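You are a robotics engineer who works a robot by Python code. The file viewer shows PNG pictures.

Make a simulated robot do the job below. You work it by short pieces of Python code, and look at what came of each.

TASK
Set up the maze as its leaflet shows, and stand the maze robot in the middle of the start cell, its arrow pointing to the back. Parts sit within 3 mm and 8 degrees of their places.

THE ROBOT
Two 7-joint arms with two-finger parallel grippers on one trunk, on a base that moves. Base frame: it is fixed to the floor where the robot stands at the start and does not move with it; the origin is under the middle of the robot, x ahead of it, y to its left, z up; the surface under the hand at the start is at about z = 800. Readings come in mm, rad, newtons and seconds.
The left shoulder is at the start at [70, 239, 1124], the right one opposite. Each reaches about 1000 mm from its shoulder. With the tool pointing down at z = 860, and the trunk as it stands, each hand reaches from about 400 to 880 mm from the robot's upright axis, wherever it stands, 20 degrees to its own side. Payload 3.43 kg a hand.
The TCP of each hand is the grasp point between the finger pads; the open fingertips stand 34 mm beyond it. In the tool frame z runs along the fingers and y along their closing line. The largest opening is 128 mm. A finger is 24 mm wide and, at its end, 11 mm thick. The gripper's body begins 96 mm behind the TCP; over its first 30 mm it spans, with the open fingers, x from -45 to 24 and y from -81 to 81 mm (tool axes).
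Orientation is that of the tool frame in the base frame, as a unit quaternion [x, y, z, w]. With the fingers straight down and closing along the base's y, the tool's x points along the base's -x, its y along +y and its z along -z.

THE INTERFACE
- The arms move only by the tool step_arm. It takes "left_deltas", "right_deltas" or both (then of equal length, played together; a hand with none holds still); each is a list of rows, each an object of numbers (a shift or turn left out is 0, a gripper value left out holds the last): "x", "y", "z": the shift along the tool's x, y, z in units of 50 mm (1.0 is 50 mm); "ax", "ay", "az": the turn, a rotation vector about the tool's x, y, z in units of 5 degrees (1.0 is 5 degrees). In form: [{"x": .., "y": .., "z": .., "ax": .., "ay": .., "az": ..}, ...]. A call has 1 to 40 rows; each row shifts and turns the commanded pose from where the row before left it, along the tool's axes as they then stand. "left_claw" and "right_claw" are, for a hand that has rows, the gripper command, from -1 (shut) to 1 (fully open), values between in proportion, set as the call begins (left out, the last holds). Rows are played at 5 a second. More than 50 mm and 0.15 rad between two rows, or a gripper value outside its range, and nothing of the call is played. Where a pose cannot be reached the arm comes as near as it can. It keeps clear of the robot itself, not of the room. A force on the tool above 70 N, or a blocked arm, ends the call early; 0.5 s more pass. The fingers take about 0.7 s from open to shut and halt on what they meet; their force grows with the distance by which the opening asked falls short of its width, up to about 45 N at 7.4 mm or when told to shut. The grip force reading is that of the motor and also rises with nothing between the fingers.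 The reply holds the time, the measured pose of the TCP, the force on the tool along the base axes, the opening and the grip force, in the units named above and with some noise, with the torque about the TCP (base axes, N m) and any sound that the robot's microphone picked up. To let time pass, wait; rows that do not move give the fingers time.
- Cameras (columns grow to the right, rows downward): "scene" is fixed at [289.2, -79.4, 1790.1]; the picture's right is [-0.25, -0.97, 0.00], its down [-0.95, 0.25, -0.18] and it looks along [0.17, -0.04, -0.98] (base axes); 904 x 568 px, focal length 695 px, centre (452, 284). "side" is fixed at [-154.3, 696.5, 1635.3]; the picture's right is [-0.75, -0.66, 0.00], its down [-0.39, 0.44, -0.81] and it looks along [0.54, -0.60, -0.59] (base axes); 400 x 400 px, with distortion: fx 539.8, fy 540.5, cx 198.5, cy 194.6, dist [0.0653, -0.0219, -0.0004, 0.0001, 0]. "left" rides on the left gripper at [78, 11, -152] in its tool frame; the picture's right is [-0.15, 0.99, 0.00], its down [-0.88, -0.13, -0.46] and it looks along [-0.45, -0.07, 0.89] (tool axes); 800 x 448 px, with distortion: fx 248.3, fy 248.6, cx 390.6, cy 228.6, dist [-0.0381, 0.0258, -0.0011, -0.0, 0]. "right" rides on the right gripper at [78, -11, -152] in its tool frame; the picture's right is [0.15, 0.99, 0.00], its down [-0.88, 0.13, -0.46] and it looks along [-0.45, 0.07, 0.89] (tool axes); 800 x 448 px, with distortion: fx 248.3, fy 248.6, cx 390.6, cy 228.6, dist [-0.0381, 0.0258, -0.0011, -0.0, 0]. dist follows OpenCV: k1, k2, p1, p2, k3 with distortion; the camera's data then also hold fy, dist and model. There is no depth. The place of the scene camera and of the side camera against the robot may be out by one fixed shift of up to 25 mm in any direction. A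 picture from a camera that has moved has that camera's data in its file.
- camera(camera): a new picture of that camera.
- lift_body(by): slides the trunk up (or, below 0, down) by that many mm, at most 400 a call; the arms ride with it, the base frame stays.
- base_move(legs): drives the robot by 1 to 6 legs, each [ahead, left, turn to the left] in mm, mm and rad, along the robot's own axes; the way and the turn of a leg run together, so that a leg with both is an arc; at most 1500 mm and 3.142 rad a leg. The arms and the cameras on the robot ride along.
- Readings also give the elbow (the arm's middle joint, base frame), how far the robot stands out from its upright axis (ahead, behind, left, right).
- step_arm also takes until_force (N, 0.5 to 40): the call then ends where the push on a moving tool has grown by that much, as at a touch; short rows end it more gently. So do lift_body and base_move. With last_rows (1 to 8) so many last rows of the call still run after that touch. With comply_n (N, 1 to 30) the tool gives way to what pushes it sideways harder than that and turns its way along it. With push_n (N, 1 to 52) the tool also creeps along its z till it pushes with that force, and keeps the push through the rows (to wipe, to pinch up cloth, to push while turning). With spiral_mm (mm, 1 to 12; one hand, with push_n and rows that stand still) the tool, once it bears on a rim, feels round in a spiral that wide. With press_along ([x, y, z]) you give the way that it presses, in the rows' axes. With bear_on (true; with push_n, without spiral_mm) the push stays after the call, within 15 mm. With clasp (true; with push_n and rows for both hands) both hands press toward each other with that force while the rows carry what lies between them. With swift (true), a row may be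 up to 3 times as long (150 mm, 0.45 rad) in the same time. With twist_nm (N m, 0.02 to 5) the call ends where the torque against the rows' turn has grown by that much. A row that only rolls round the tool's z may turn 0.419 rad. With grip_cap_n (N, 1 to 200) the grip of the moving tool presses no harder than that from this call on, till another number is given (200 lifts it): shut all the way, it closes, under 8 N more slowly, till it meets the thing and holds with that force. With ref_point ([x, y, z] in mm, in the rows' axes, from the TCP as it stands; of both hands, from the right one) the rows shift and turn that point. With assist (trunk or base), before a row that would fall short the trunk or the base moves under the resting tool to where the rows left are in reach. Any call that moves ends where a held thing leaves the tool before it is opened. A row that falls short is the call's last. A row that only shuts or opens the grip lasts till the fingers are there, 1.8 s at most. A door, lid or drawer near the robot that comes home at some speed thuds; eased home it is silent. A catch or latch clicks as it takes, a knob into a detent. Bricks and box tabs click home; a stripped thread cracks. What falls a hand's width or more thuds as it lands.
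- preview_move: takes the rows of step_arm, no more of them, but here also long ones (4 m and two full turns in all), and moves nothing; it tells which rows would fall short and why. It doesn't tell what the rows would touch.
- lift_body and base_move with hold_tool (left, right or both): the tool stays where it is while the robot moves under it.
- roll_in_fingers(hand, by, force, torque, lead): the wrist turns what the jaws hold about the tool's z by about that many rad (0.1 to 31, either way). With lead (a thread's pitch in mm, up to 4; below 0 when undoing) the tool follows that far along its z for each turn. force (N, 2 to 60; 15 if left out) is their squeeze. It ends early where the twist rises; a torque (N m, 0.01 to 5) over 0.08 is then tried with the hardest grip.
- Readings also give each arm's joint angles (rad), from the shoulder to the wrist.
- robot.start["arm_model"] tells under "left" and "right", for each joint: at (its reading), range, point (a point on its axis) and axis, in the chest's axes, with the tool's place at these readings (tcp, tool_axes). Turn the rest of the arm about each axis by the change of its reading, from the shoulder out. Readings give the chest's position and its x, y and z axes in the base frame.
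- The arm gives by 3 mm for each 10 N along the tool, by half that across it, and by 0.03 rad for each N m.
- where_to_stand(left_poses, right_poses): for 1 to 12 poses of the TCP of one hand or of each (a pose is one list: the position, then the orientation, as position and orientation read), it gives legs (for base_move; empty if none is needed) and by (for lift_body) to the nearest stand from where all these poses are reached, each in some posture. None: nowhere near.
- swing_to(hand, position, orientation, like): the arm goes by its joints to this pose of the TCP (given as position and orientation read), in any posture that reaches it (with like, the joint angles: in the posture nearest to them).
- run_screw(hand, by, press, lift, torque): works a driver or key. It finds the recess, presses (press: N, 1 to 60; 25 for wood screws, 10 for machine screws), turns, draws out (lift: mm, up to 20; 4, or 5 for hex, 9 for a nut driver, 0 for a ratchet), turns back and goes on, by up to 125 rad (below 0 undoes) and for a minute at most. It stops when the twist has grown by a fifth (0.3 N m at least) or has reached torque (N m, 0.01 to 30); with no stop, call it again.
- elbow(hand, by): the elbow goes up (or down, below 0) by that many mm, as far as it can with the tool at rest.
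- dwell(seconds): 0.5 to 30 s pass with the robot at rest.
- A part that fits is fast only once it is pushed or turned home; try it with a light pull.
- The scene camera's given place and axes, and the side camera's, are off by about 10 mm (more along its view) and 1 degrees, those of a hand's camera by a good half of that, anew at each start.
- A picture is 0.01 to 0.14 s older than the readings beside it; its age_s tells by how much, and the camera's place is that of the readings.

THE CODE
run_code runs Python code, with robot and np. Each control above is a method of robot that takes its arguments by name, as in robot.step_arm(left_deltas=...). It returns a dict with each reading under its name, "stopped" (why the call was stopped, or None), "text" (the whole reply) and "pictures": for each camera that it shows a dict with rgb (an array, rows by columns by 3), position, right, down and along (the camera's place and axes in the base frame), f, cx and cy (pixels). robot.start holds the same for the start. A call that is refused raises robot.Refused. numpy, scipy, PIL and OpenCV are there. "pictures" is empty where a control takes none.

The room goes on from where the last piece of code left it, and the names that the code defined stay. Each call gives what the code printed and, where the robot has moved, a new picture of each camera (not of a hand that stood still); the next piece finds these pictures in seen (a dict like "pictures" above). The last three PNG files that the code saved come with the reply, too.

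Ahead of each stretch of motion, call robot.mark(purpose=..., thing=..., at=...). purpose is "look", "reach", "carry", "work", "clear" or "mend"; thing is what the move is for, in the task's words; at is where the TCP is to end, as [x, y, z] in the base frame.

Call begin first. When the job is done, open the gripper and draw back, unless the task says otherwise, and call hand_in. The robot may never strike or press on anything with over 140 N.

Request:
begin()

```text
The code runs in /workdir/runs/start0.
clock: 0.0
left_position: [649.0, 90.8, 1077.1]
left_orientation: [0.0, 1.0, 0.001, -0.001]
left_contact_force: [-0.3, 0.1, -0.1]
left_ft_torque: [-0.03, 0.04, -0.03]
left_finger_gap: 127.8
left_grip_force: 0.1
left_joint angles: [1.651, 0.332, -1.161, 1.433, 1.587, -2.012, 1.121]
left_elbow: [481.8, 350.1, 1169.5]
right_position: [540.1, -382.1, 1145.4]
right_orientation: [0.0, 1.0, 0.001, -0.002]
right_contact_force: [0.8, -0.5, 0.0]
right_ft_torque: [0.0, 0.02, 0.02]
right_finger_gap: 128.1
right_grip_force: 0.0
right_joint angles: [-0.421, 2.389, 0.534, 1.724, 2.29, -1.431, 0.496]
right_elbow: [228.9, -521.3, 1411.0]
trunk travel left (down, up): [-604.0, 336.0]
robot x, y, heading: [-1.7, -0.6, -0.002]
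stands out: [703.0, 299.0, 434.0, 609.0]
chest position: [3.9, -0.7, 1124.3]
chest axes: [[1.0, 0.0, -0.0041], [0.0, 1.0, 0.001], [0.0041, -0.001, 1.0]]
at 0 s; pictures: scene, right, left, side
```

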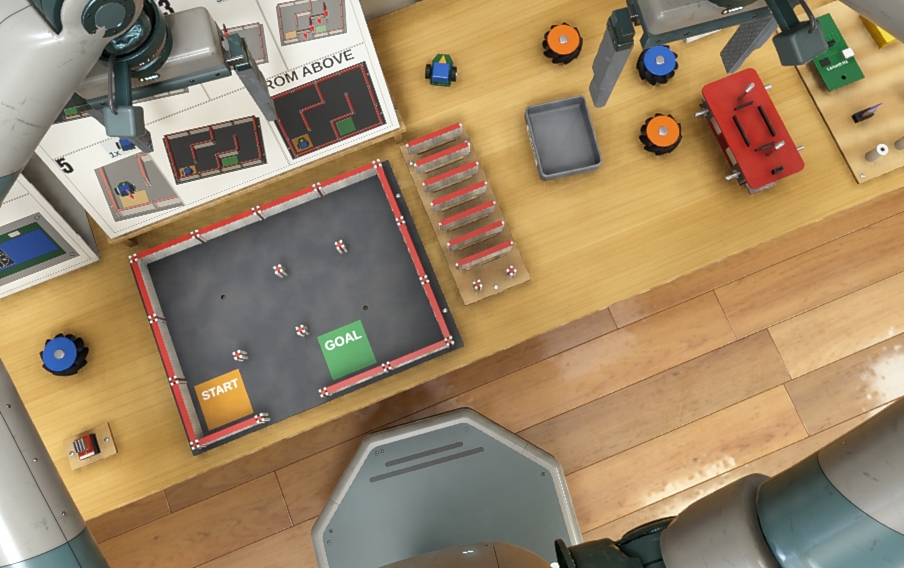

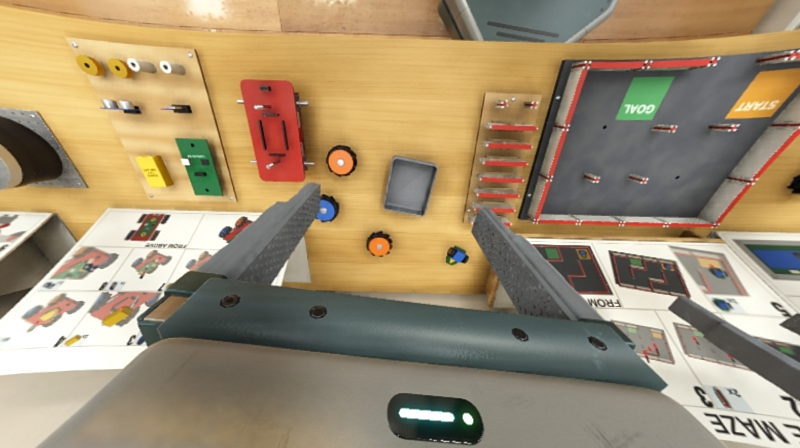

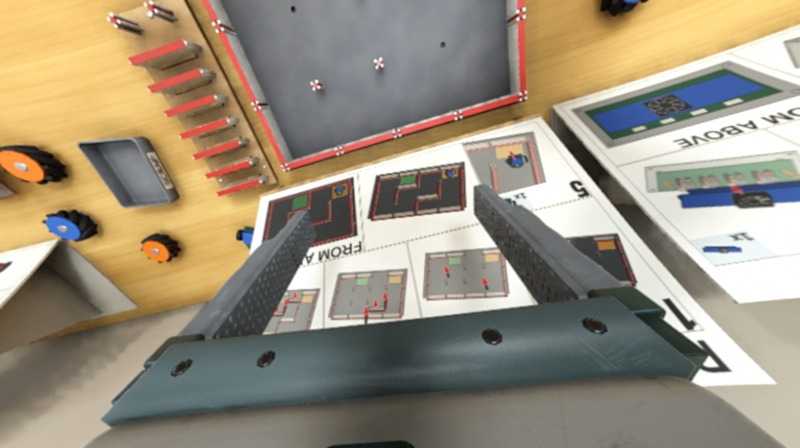

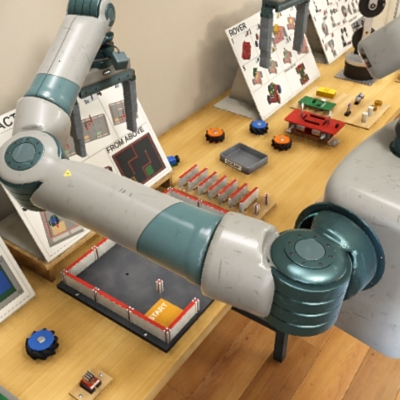

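```python
from PIL import Image
import cv2, os
print(robot.start.keys())
P=robot.start['pictures']
for k,v in P.items():
    print(k,{a:(b if a!='rgb' else b.shape) for a,b in v.items()})
def crop(pic,box,s,name):
    im=Image.fromarray(pic['rgb'] if isinstance(pic,dict) else pic).crop(box)
    im=im.resize((int(im.width*s),int(im.height*s)),Image.LANCZOS); im.save(name)
crop(P['scene'],(0,0,420,260),3.5,'a.png')
crop(P['scene'],(110,110,550,470),3.2,'b.png')
crop(P['left'],(220,120,680,350),3.2,'c.png')
print(robot.start['arm_model'])
```

```text
dict_keys(['stopped', 'text', 'clock', 'left_position', 'left_orientation', 'left_contact_force', 'left_ft_torque', 'left_finger_gap', 'left_grip_force', 'left_joint angles', 'left_elbow', 'right_position', 'right_orientation', 'right_contact_force', 'right_ft_torque', 'right_finger_gap', 'right_grip_force', 'right_joint angles', 'right_elbow', 'trunk travel left (down, up)', 'robot x, y, heading', 'stands out', 'chest position', 'chest axes', 'pictures', 'arm_model'])
scene {'position': array([ 289.2,  -79.4, 1790.1]), 'right': array([-0.2511, -0.968 ,  0.    ]), 'down': array([-0.9526,  0.2471, -0.1776]), 'along': array([ 0.1719, -0.0446, -0.9841]), 'f': 695.1, 'cx': 452.0, 'cy': 284.0, 'age_s': 0.101, 'rgb': (568, 904, 3)}
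right {'position': array([ 464.3, -394.4, 1298.2]), 'right': array([-0.1462,  0.9893,  0.0013]), 'down': array([0.881 , 0.1296, 0.4551]), 'along': array([ 0.45  ,  0.0676, -0.8904]), 'f': 248.3, 'cx': 390.6, 'cy': 228.6, 'fy': 248.6, 'dist': array([-0.0381,  0.0258, -0.0011, -0.    ,  0.    ]), 'model': 'radial', 'age_s': 0.04, 'rgb': (448, 800, 3)}
left {'position': array([ 572.1,  100.5, 1230. ]), 'right': array([1.431e-01, 9.897e-01, 8.000e-04]), 'down': array([ 0.8818, -0.1278,  0.4539]), 'along': array([ 0.4494, -0.0643, -0.891 ]), 'f': 248.3, 'cx': 390.6, 'cy': 228.6, 'fy': 248.6, 'dist': array([-0.0381,  0.0258, -0.0011, -0.    ,  0.    ]), 'model': 'radial', 'age_s': 0.037, 'rgb': (448, 800, 3)}
side {'position': array([-154.3,  696.5, 1635.3]), 'right': array([-0.7477, -0.6641,  0.    ]), 'down': array([-0.3929,  0.4423, -0.8062]), 'along': array([ 0.5354, -0.6028, -0.5916]), 'f': 539.8, 'cx': 198.5, 'cy': 194.6, 'fy': 540.5, 'dist': array([ 0.0653, -0.0219, -0.0004,  0.0001,  0.    ]), 'model': 'radial', 'age_s': 0.078, 'rgb': (400, 400, 3)}
{'left': {'at': [1.65091, 0.33179, -1.15995, 1.43309, 1.5865, -2.01236, 1.12068], 'range': [[-1.15192, 2.96706], [-0.40143, 2.56563], [-2.56563, 2.56563], [0.03491, 2.51327], [-2.86234, 2.86234], [-2.00713, 2.00713], [-3.00197, 3.00197]], 'point': [[65.4, 164.4, 0.5], [65.4, 240.6, 0.4], [186.4, 282.4, 10.6], [477.6, 351.9, 48.1], [549.0, 278.7, 95.2], [638.4, 92.5, 193.8], [638.8, 92.5, 138.8]], 'axis': [[0.0, -1.0, 0.001], [-0.0841, 0.001, 0.9965], [-0.9421, -0.3259, -0.0791], [0.2067, -0.3785, -0.9022], [-0.3909, 0.8134, -0.4308], [-0.9, -0.4358, -0.006], [-0.0071, 0.0008, 1.0]], 'slides': [False, False, False, False, False, False, False], 'tcp': [640.1, 92.3, -42.2], 'tool_axes': [[-1.0, -0.0008, -0.0071], [-0.0008, 1.0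, -0.0008], [0.0071, -0.0008, -1.0]]}, 'right': {'at': [-0.42045, 2.38936, 0.53337, 1.72473, 2.28987, -1.43117, 0.49585], 'range': [[-1.15192, 2.96706], [-0.40143, 2.56563], [-2.56563, 2.56563], [0.03491, 2.51327], [-2.86234, 2.86234], [-2.00713, 2.00713], [-3.00197, 3.00197]], 'point': [[65.4, -162.2, 0.8], [65.4, -238.3, 0.9], [103.3, -326.0, 86.8], [222.2, -518.6, 286.2], [330.2, -488.0, 293.3], [529.8, -380.1, 262.8], [530.2, -380.1, 207.8]], 'axis': [[0.0, -1.0, 0.001], [-0.9146, 0.0004, 0.4045], [0.2953, -0.6826, 0.6685], [-0.2269, 0.6295, 0.7431], [0.8718, 0.4715, -0.1332], [0.4762, -0.8793, 0.0039], [0.0072, -0.0006, -1.0]], 'slides': [False, False, False, False, False, False, False], 'tcp': [531.5, -380.2, 26.8], 'tool_axes': [[-1.0, -0.0005, -0.0072], [-0.0005, 1.0, -0.0006], [0.0072, -0.0006, -1.0]]}}
at 0 s; pictures: a.png, b.png, c.png
```

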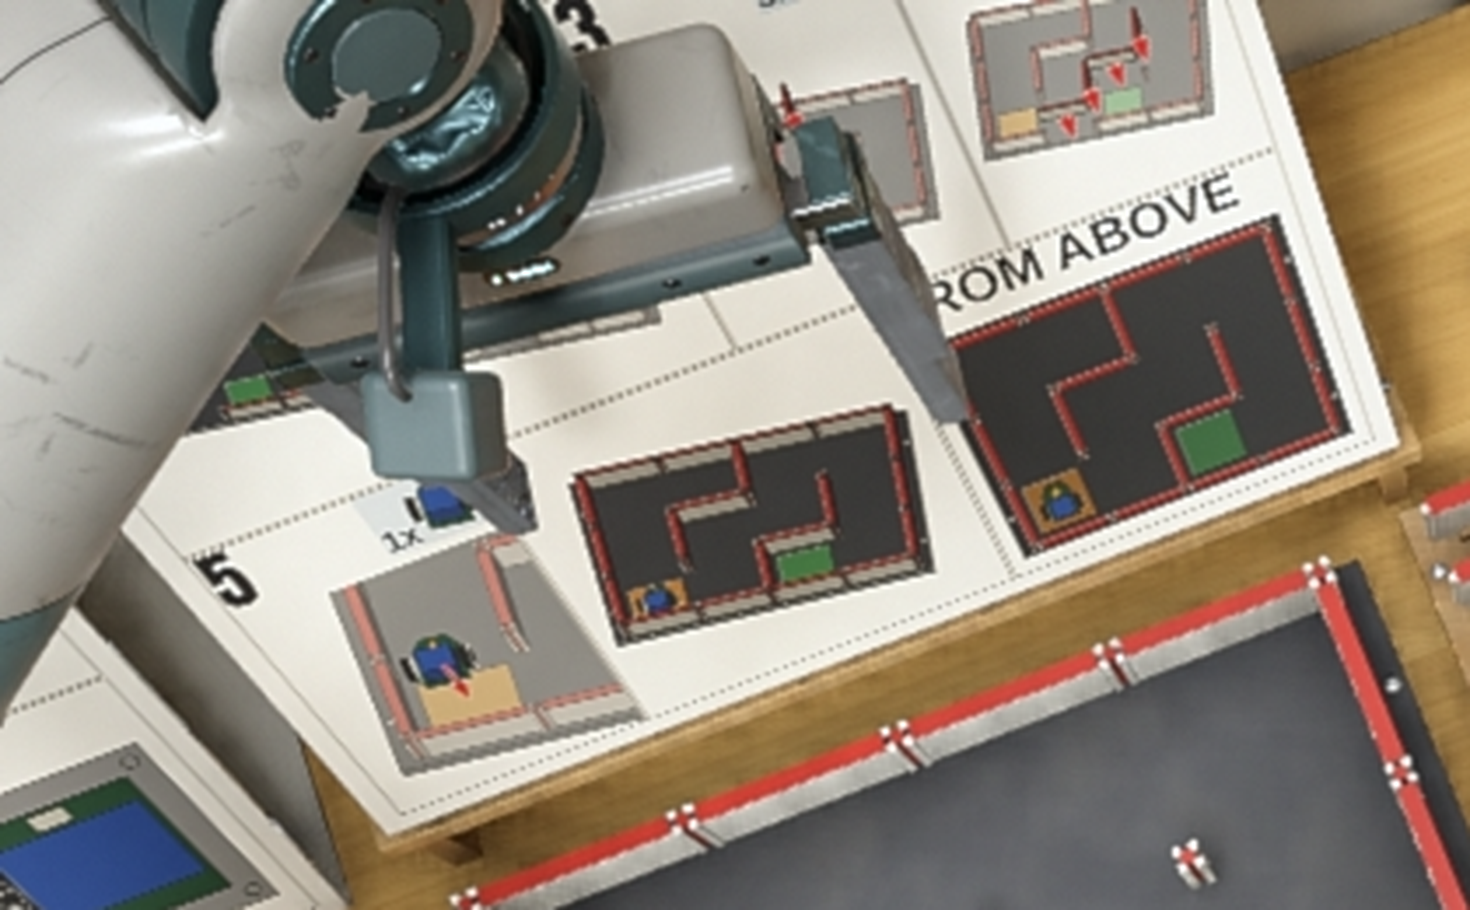

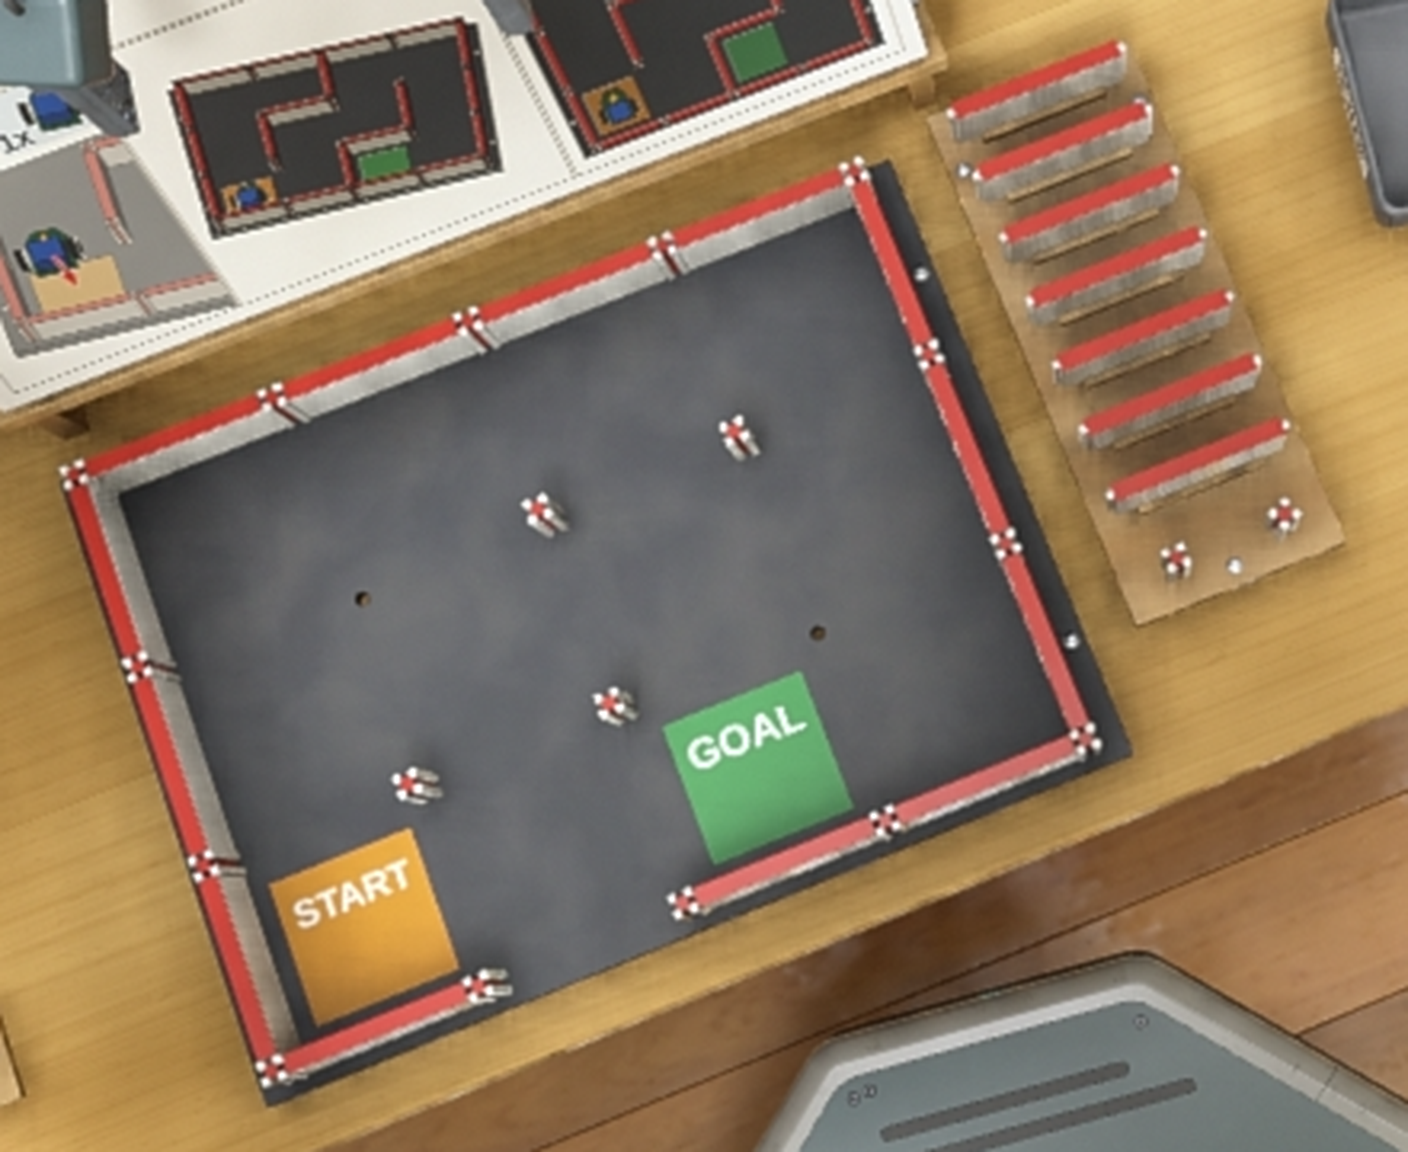

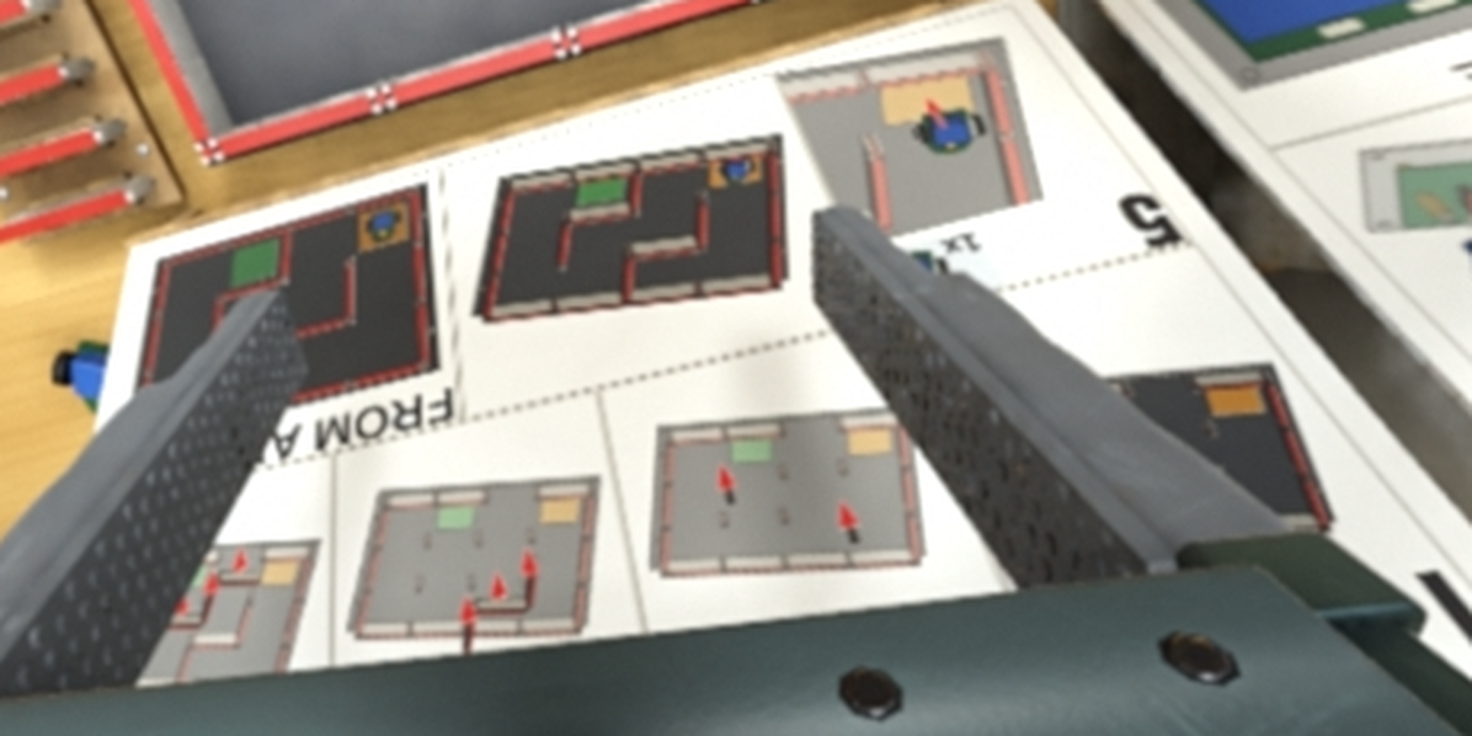

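```python
def grab(cam,n=6):
    ims=[];
    for i in range(n):
        r=robot.camera(camera=cam); p=r['pictures'][cam]; ims.append(p['rgb'].astype(np.float32))
    p=dict(p); p['rgb']=np.clip(np.mean(ims,0)+.5,0,255).astype(np.uint8); p['reading']={k:v for k,v in r.items() if k!='pictures'}
    return p
S0=grab('scene',8); R0=grab('right',8); L0=grab('left',8); D0=grab('side',8)
print(S0['reading'])
crop(S0,(390,100,550,320),6,'a.png')
crop(D0,(0,60,200,260),6,'b.png')
crop(R0,(430,40,800,448),3.4,'c.png')
```

```text
{'stopped': None, 'text': 'taken', 'taken': ''}
at 0 s; pictures: a.png, b.png, c.png
```

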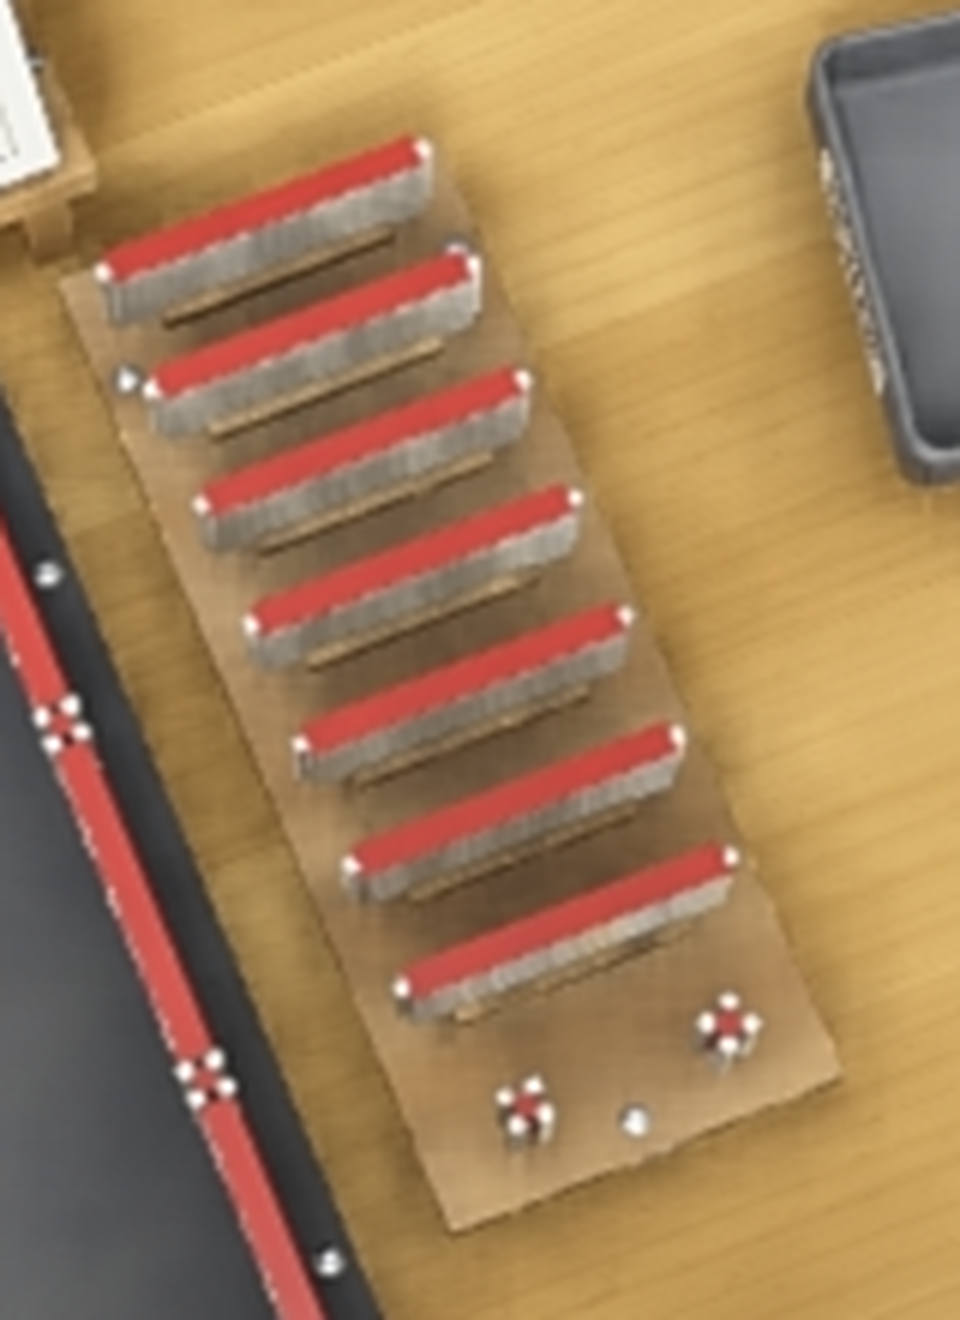

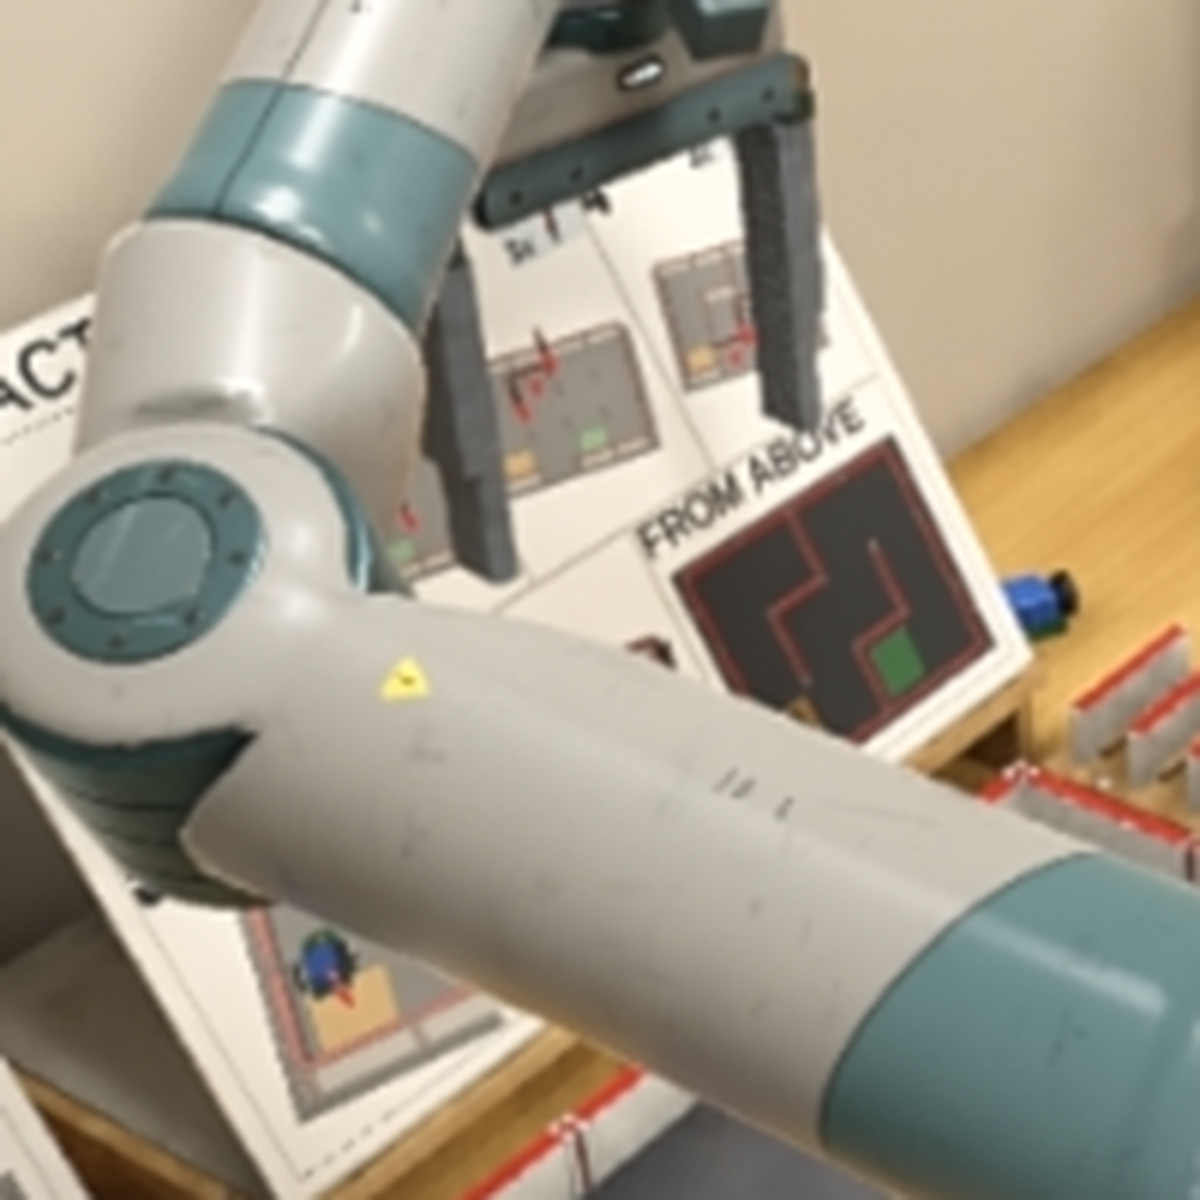

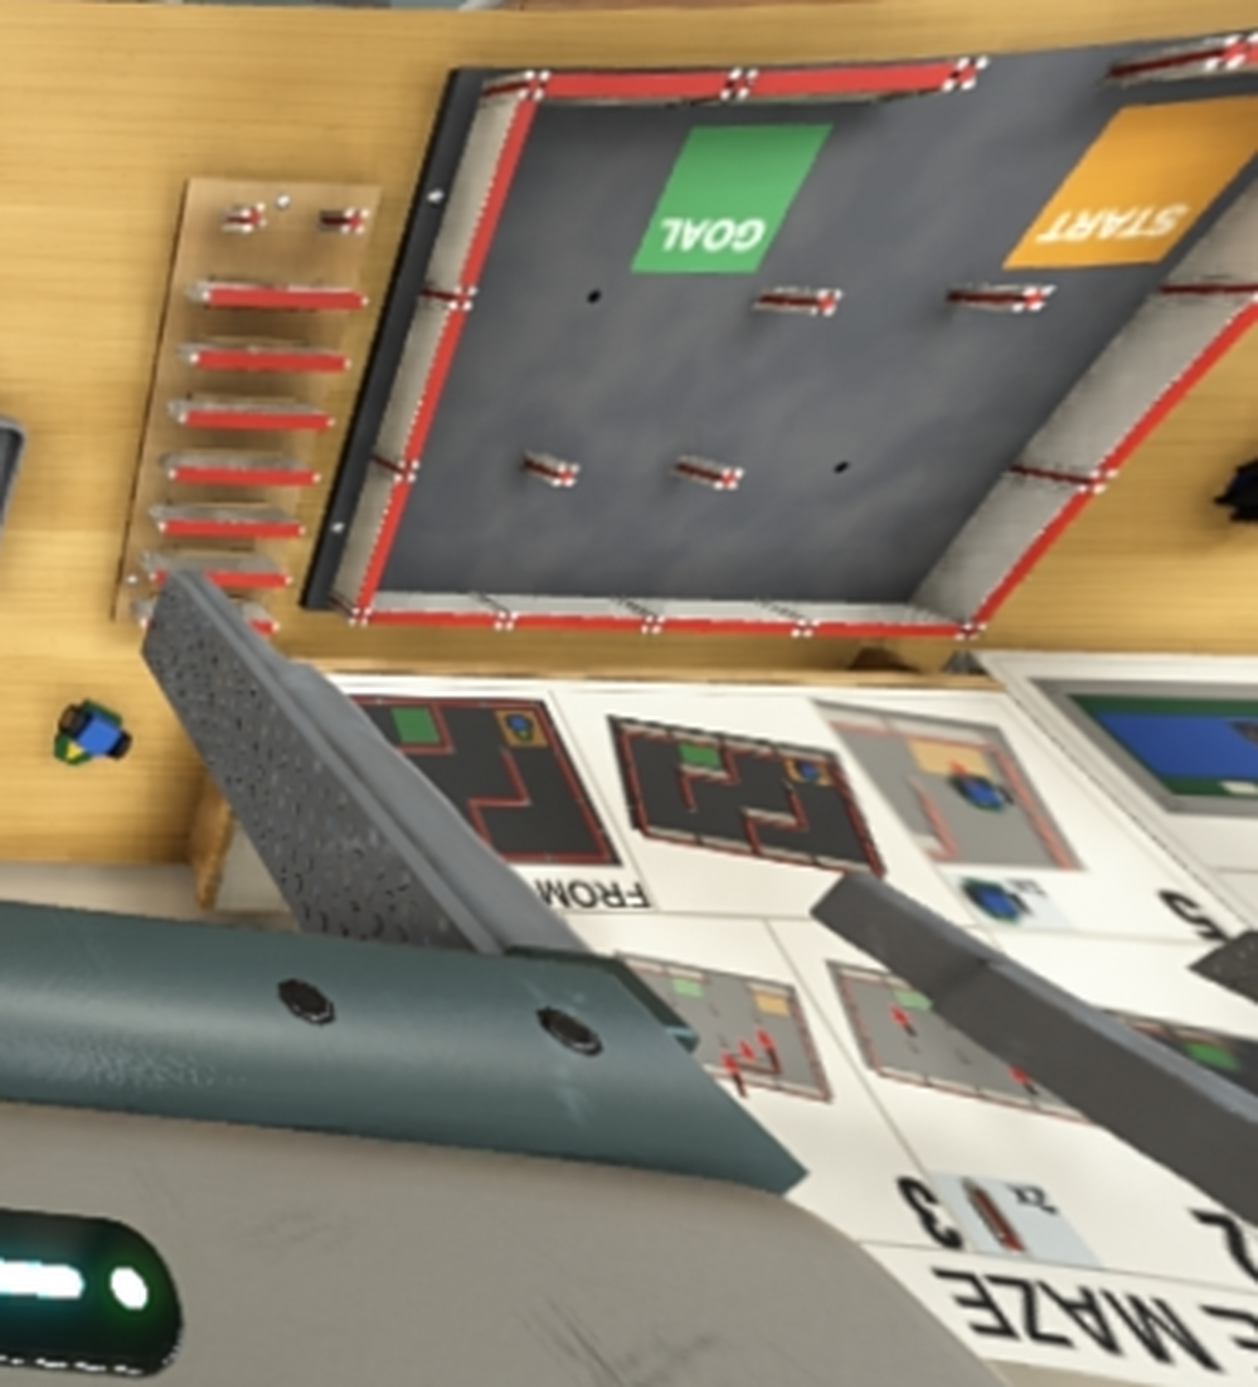

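```python
from scipy.spatial.transform import Rotation as Rot
from scipy.optimize import least_squares
def camR(p): 
    R=np.stack([p['right'],p['down'],p['along']],1); u,_,vt=np.linalg.svd(R); return u@vt
def Kof(p): return np.array([[p['f'],0,p['cx']],[0,p.get('fy',p['f']),p['cy']],[0,0,1.]])
def Dof(p): return np.array(p.get('dist',np.zeros(5)),float)
def proj(p,X,C=None,R=None):
    C=p['position'] if C is None else C; R=camR(p) if R is None else R
    X=np.atleast_2d(X); Y=(X-C)@R; x=Y[:,0]/Y[:,2]; y=Y[:,1]/Y[:,2]
    k1,k2,p1,p2,k3=Dof(p); r2=x*x+y*y; d=1+k1*r2+k2*r2*r2+k3*r2**3
    xd=x*d+2*p1*x*y+p2*(r2+2*x*x); yd=y*d+p1*(r2+2*y*y)+2*p2*x*y
    K=Kof(p); return np.stack([K[0,0]*xd+K[0,2],K[1,1]*yd+K[1,2]],1)
def ray(p,uv,R=None):
    R=camR(p) if R is None else R
    n=cv2.undistortPointsIter(np.array(uv,float).reshape(-1,1,2),Kof(p),Dof(p),None,None,(3,100,1e-10)).reshape(-1,2)
    d=np.c_[n,np.ones(len(n))]@R.T; return d/np.linalg.norm(d,axis=1)[:,None]
def onz(p,uv,z,C=None,R=None):
    C=p['position'] if C is None else C
    d=ray(p,uv,R); return C+d*((z-C[2])/d[:,2])[:,None]
def tri(obs):
    A=np.zeros((3,3));b=np.zeros(3)
    for C,d in obs:
        M=np.eye(3)-np.outer(d,d);A+=M;b+=M@C
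    X=np.linalg.solve(A,b)
    return X,[np.linalg.norm(np.cross(X-C,d)) for C,d in obs]
def fc(pt,off,s): return (np.array(pt,float)+.5)/s-.5+np.array(off)
sc={(0,3):(75,475),(1,3):(272,400),(2,3):(468,323),(3,3):(661,248),(4,3):(853,172),(0,2):(136,666),(2,2):(538,509),(3,2):(735,432),(4,2):(929,354),(0,1):(203,866),(1,1):(407,785),(2,1):(610,705),(4,1):(1005,543),(0,0):(272,1070),(1,0):(479,987),(2,0):(683,904),(3,0):(885,821),(4,0):(1084,738),'h12':(362,599),'h31':(818,633)}
sc={k:fc(v,(110,110),3.2) for k,v in sc.items()}
rc={(4,0):(533,85),(3,0):(738,82),(2,0):(964,73),(1,0):(1228,52),(4,1):(461,298),(2,1):(826,302),(1,1):(1034,297),(4,2):(404,470),(3,2):(565,474),(2,2):(729,477),(0,2):(1098,481),(4,3):(360,615),(3,3):(505,620),(2,3):(652,624),(1,3):(804,628),(0,3):(968,630),'h12':(841,467),'h31':(594,296)}
rc={k:fc(v,(430,40),3.4) for k,v in rc.items()}
np.set_printoptions(precision=2,suppress=True,linewidth=160)
for k in rc:
    X,e=tri([(S0['position'],ray(S0,sc[k])[0]),(R0['position'],ray(R0,rc[k])[0])]); print(k,X,np.round(e,1))
crop(L0,(90,0,350,210),5,'a.png')
crop(L0,(270,0,550,180),5,'b.png')
crop(D0,(40,150,290,360),5.5,'c.png')
```

```text
(4, 0) [ 374.36 -100.44  847.15] [6.1 6.1]
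(3, 0) [361.92  -9.93 844.26] [5.8 5.8]
(2, 0) [350.19  81.   842.82] [5.1 5.1]
(1, 0) [338.8  171.66 841.85] [4.4 4.4]
(4, 1) [463.72 -88.07 843.8 ] [7.1 7.1]
(2, 1) [439.78  93.35 841.75] [5.4 5.4]
(1, 1) [428.23 184.28 841.63] [5.3 5.3]
(4, 2) [553.94 -75.54 839.3 ] [8.2 8.2]
(3, 2) [541.76  15.24 839.77] [7.3 7.3]
(2, 2) [530.09 105.9  840.15] [6.8 6.8]
(0, 2) [507.63 287.36 841.19] [5.1 5.1]
(4, 3) [644.85 -61.51 835.93] [8.6 8.6]
(3, 3) [633.45  29.65 835.68] [7.1 7.1]
(2, 3) [621.58 119.79 836.92] [6.2 6.2]
(1, 3) [609.89 210.43 837.27] [5.1 5.1]
(0, 3) [597.96 299.73 838.34] [5.1 5.1]
h12 [518.8  196.37 810.4 ] [5.6 5.6]
h31 [451.51   2.03 813.98] [6.5 6.5]
at 0 s; pictures: a.png, b.png, c.png
```

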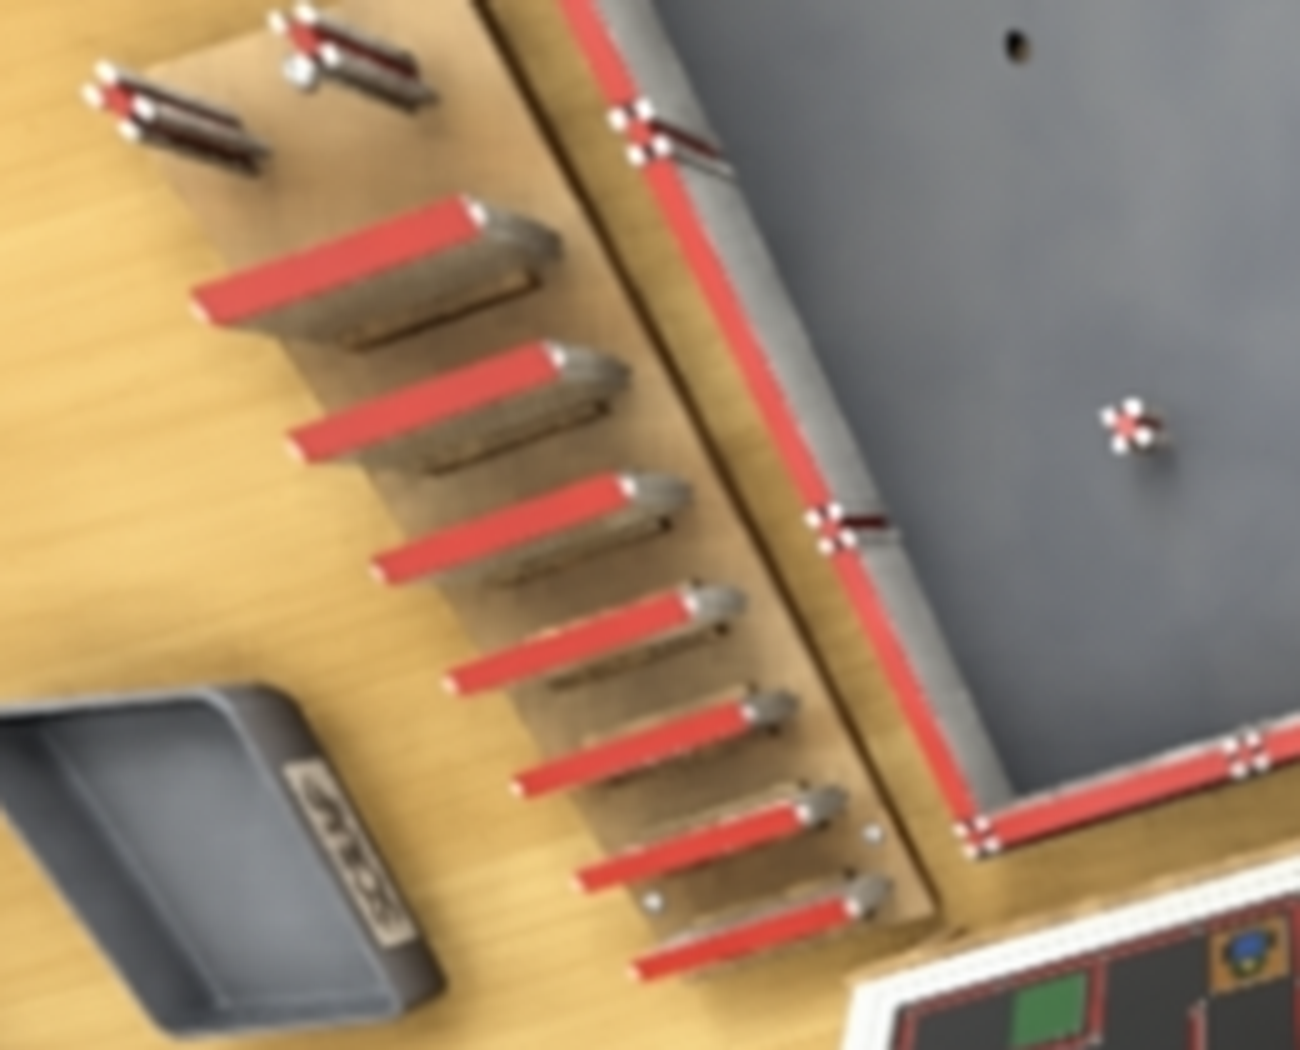

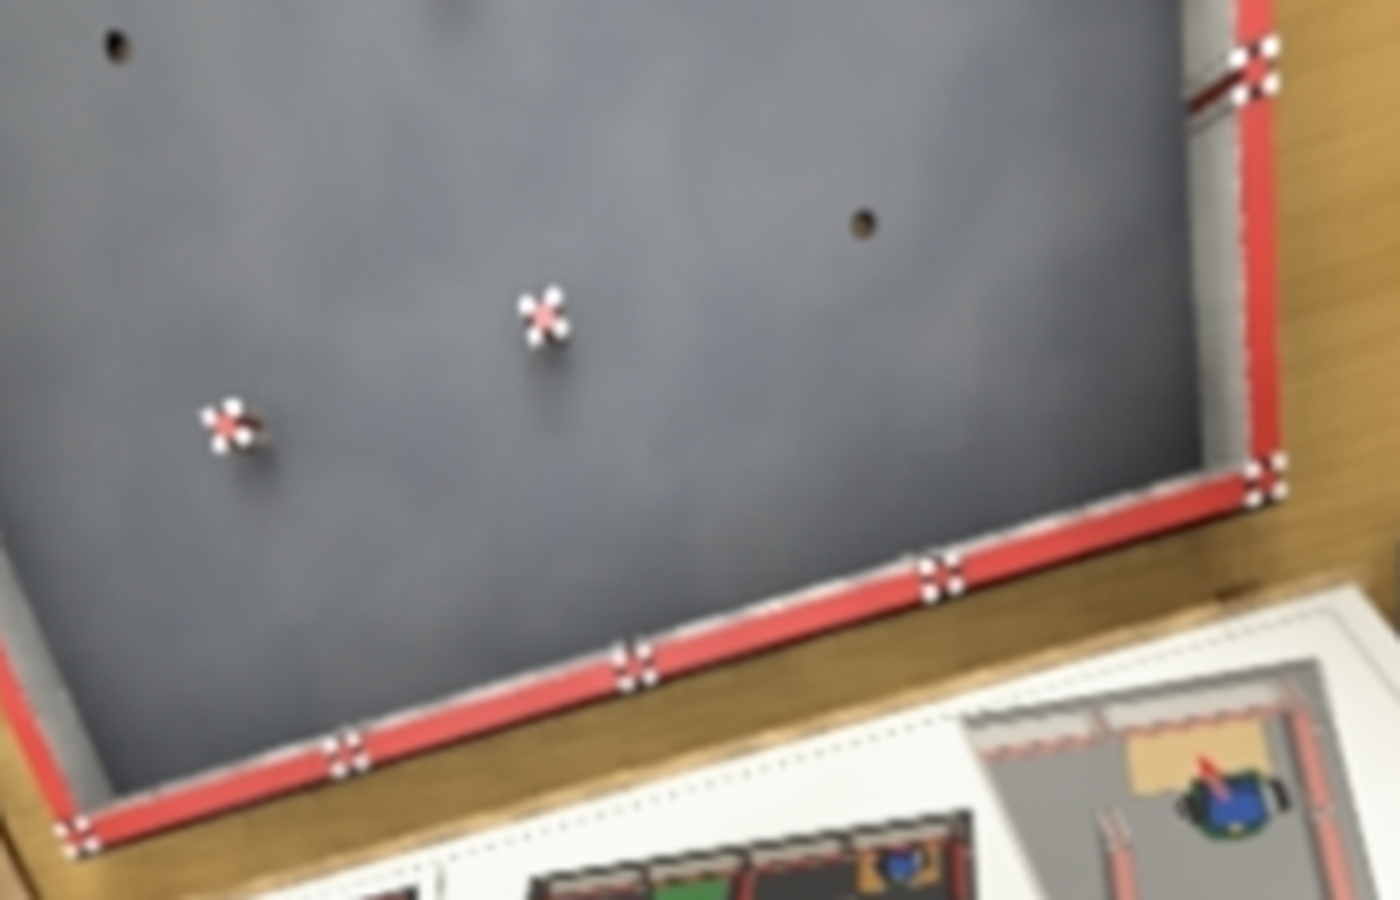

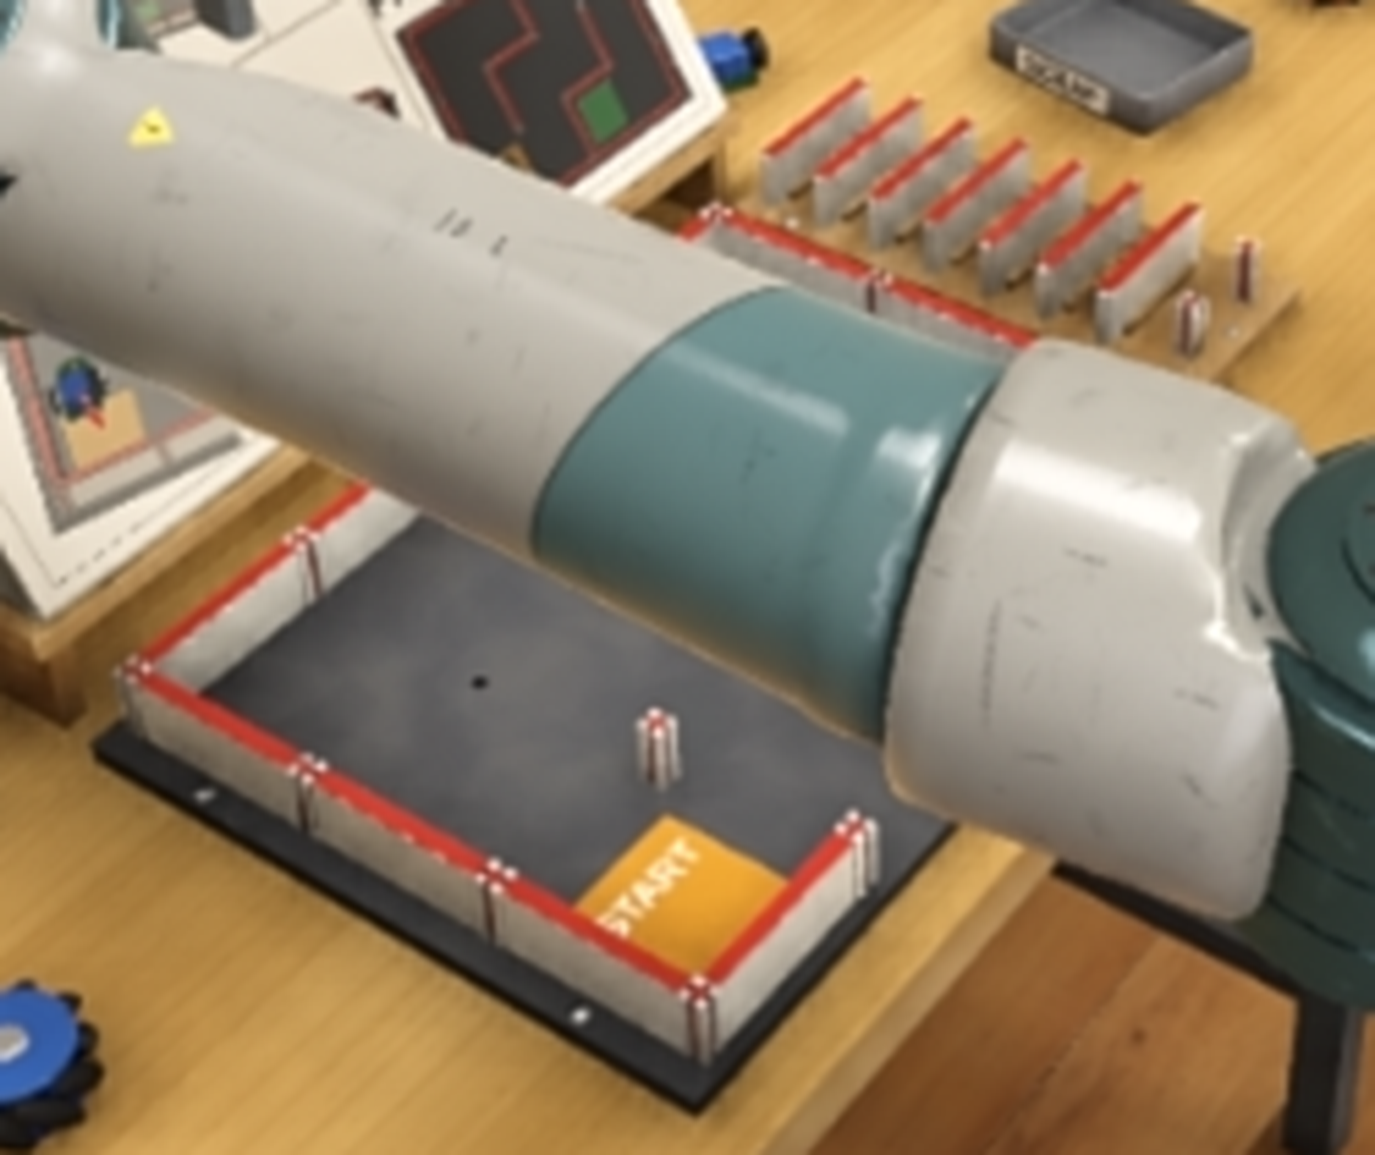

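```python
lc={(4,1):fc((640,133),(90,0),5),(4,2):fc((831,528),(90,0),5),(4,3):fc((977,836),(90,0),5)}
for k,v in {(3,2):(226,425),(2,2):(544,317),(0,2):(1255,70),(3,3):(346,753),(2,3):(635,667),(1,3):(941,576),(0,3):(1266,479),'h12':(863,224),'h31':(118,46)}.items(): lc[k]=fc(v,(270,0),5)
dc={k:fc(v,(40,150),5.5) for k,v in {(0,3):(134,669),(1,3):(302,540),(0,2):(307,769),(0,1):(495,877),(0,0):(698,992),(1,0):(856,825),(1,1):(656,721),(4,3):(716,214),(4,2):(877,277),'h12':(479,682)}.items()}
def gridpt(b,k):
    x0,y0,yaw,zt,zf=b[:5]
    ev=np.array([np.cos(yaw),np.sin(yaw),0]); eu=np.array([np.sin(yaw),-np.cos(yaw),0])
    if isinstance(k,str): i,j,z=int(k[1]),int(k[2]),zf
    else: i,j,z=k[0],k[1],zt
    return np.array([x0,y0,z])+90*(i-2)*eu+90*(j-1.5)*ev
cams=[(S0,sc,15,1),(R0,rc,4,.5),(L0,lc,4,.5),(D0,dc,15,1)]
def campose(p,d): return p['position']+d[:3], Rot.from_rotvec(np.radians(d[3:6])).as_matrix()@camR(p)
def res(x):
    r=[]
    for n,(p,o,sp,sa) in enumerate(cams):
        d=x[5+6*n:11+6*n]; C,R=campose(p,d)
        r+=list(((proj(p,np.array([gridpt(x,k) for k in o]),C,R)-np.array(list(o.values())))/.3).ravel())
        r+=list(d[:3]/sp)+list(d[3:]/sa)
    return np.array(r)
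s=least_squares(res,np.r_[485,100,.13,840,810,np.zeros(24)]); B=s.x[:5]
print(B,np.degrees(B[2]),np.sqrt(np.mean(s.fun**2)));print(s.x[5:].reshape(4,6))
print(np.sqrt(np.diag(np.linalg.inv(s.jac.T@s.jac)))[:5])
CP=[campose(c[0],s.x[5+6*n:11+6*n]) for n,c in enumerate(cams)]
def T(**kw):
    idx={'s':0,'r':1,'l':2,'d':3}
    return tri([(CP[idx[k]][0],ray(cams[idx[k]][0],v,CP[idx[k]][1])[0]) for k,v in kw.items()])
fs=lambda p:fc(p,(390,100),6); fl=lambda p:fc(p,(90,0),5); fr=lambda p:fc(p,(430,40),3.4); fd=lambda p:fc(p,(40,150),5.5)
print('postA',T(s=fs((525,1105)),l=fl((303,38)),r=fr((354,220))))
print('postB',T(s=fs((729,1022)),l=fl((118,100)),r=fr((253,217))))
sl=[(401,987),(351,865),(301,745),(251,625),(201,504),(151,388),(103,271)]; sr=[(731,856),(678,735),(626,614),(575,497),(523,379),(473,263),(423,149)]
ll=[(478,212),(556,357),(627,487),(691,603),(749,711),(803,812),(853,905)]; lr=[(199,309),(295,447),(378,571),(451,684),(518,788),(579,882),(635,972)]
for i in range(7):
    a,ea=T(s=fs(sl[i]),l=fl(ll[i])); b,eb=T(s=fs(sr[i]),l=fl(lr[i])); print(i,a,b,(a+b)/2,np.linalg.norm(a-b),np.round(ea+eb,1))
print('robot',T(s=(441,71),r=fr((98,735))))
print('leaflet BR',T(s=fc((1398,447),(0,0),3.5),l=fl((857,985)),d=fd((727,112))))
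print('leaflet BL',T(s=fc((385,835),(0,0),3.5),d=fd((45,620))))
crop(S0,(415,45,465,95),16,'a.png'); crop(R0,(435,235,480,280),16,'b.png')
```

```text
[480.58  88.52   0.12 841.51 811.82] 7.027200803642202 0.8251460705260819
[[-13.38 -14.27 -16.47   0.41  -0.23  -0.65]
 [  1.62  -2.82   5.69  -0.63  -0.09   0.13]
 [  0.32   3.98  -4.19  -0.33  -0.24  -0.63]
 [-13.92  -2.17  -4.56   0.33  -0.57   0.54]]
[3.03 2.8  0.   2.78 2.81]
postA (array([ 433.14, -164.38,  841.87]), [np.float64(0.18481087283708433), np.float64(0.07784322383379735), np.float64(0.1506072236391606)])
postB (array([ 439.31, -214.05,  841.77]), [np.float64(0.2639692380317116), np.float64(0.2955659787089056), np.float64(0.035752754873211466)])
0 [ 467.07 -144.18  841.01] [ 476.86 -225.47  840.63] [ 471.97 -184.82  840.82] 81.88393333815283 [0.2 0.2 0.2 0.2]
1 [ 497.85 -140.76  841.24] [ 507.57 -221.55  840.66] [ 502.71 -181.15  840.95] 81.3814211287421 [0.  0.  0.3 0.3]
2 [ 528.67 -137.16  840.7 ] [ 538.54 -217.82  840.63] [ 533.6  -177.49  840.67] 81.26592489569022 [0.2 0.2 0.5 0.5]
3 [ 559.35 -133.27  840.54] [ 569.29 -214.24  840.4 ] [ 564.32 -173.75  840.47] 81.57877906200609 [0.1 0.1 0.2 0.2]
4 [ 590.35 -129.37  840.88] [ 600.37 -210.29  840.45] [ 595.36 -169.83  840.66] 81.54540038891957 [0.5 0.5 0.2 0.2]
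5 [ 621.13 -125.38  840.77] [ 631.04 -206.58  840.11] [ 626.09 -165.98  840.44] 81.80623878226741 [0.3 0.3 0.5 0.5]
6 [ 652.01 -121.71  840.45] [ 661.93 -202.82  840.16] [ 656.97 -162.27  840.31] 81.71974174496798 [0.6 0.6 0.3 0.3]
robot (array([ 757.02, -199.82,  821.71]), [np.float64(0.8357506361227545), np.float64(0.8357506361227764)])
leaflet BR (array([ 672.06, -117.86,  859.83]), [np.float64(0.5769387940152075), np.float64(0.8323370275419291), np.float64(0.655230718878403)])
leaflet BL (array([620.58, 300.  , 862.08]), [np.float64(0.811249547355179), np.float64(0.8112495473550211)])
at 0 s; pictures: a.png, b.png
```

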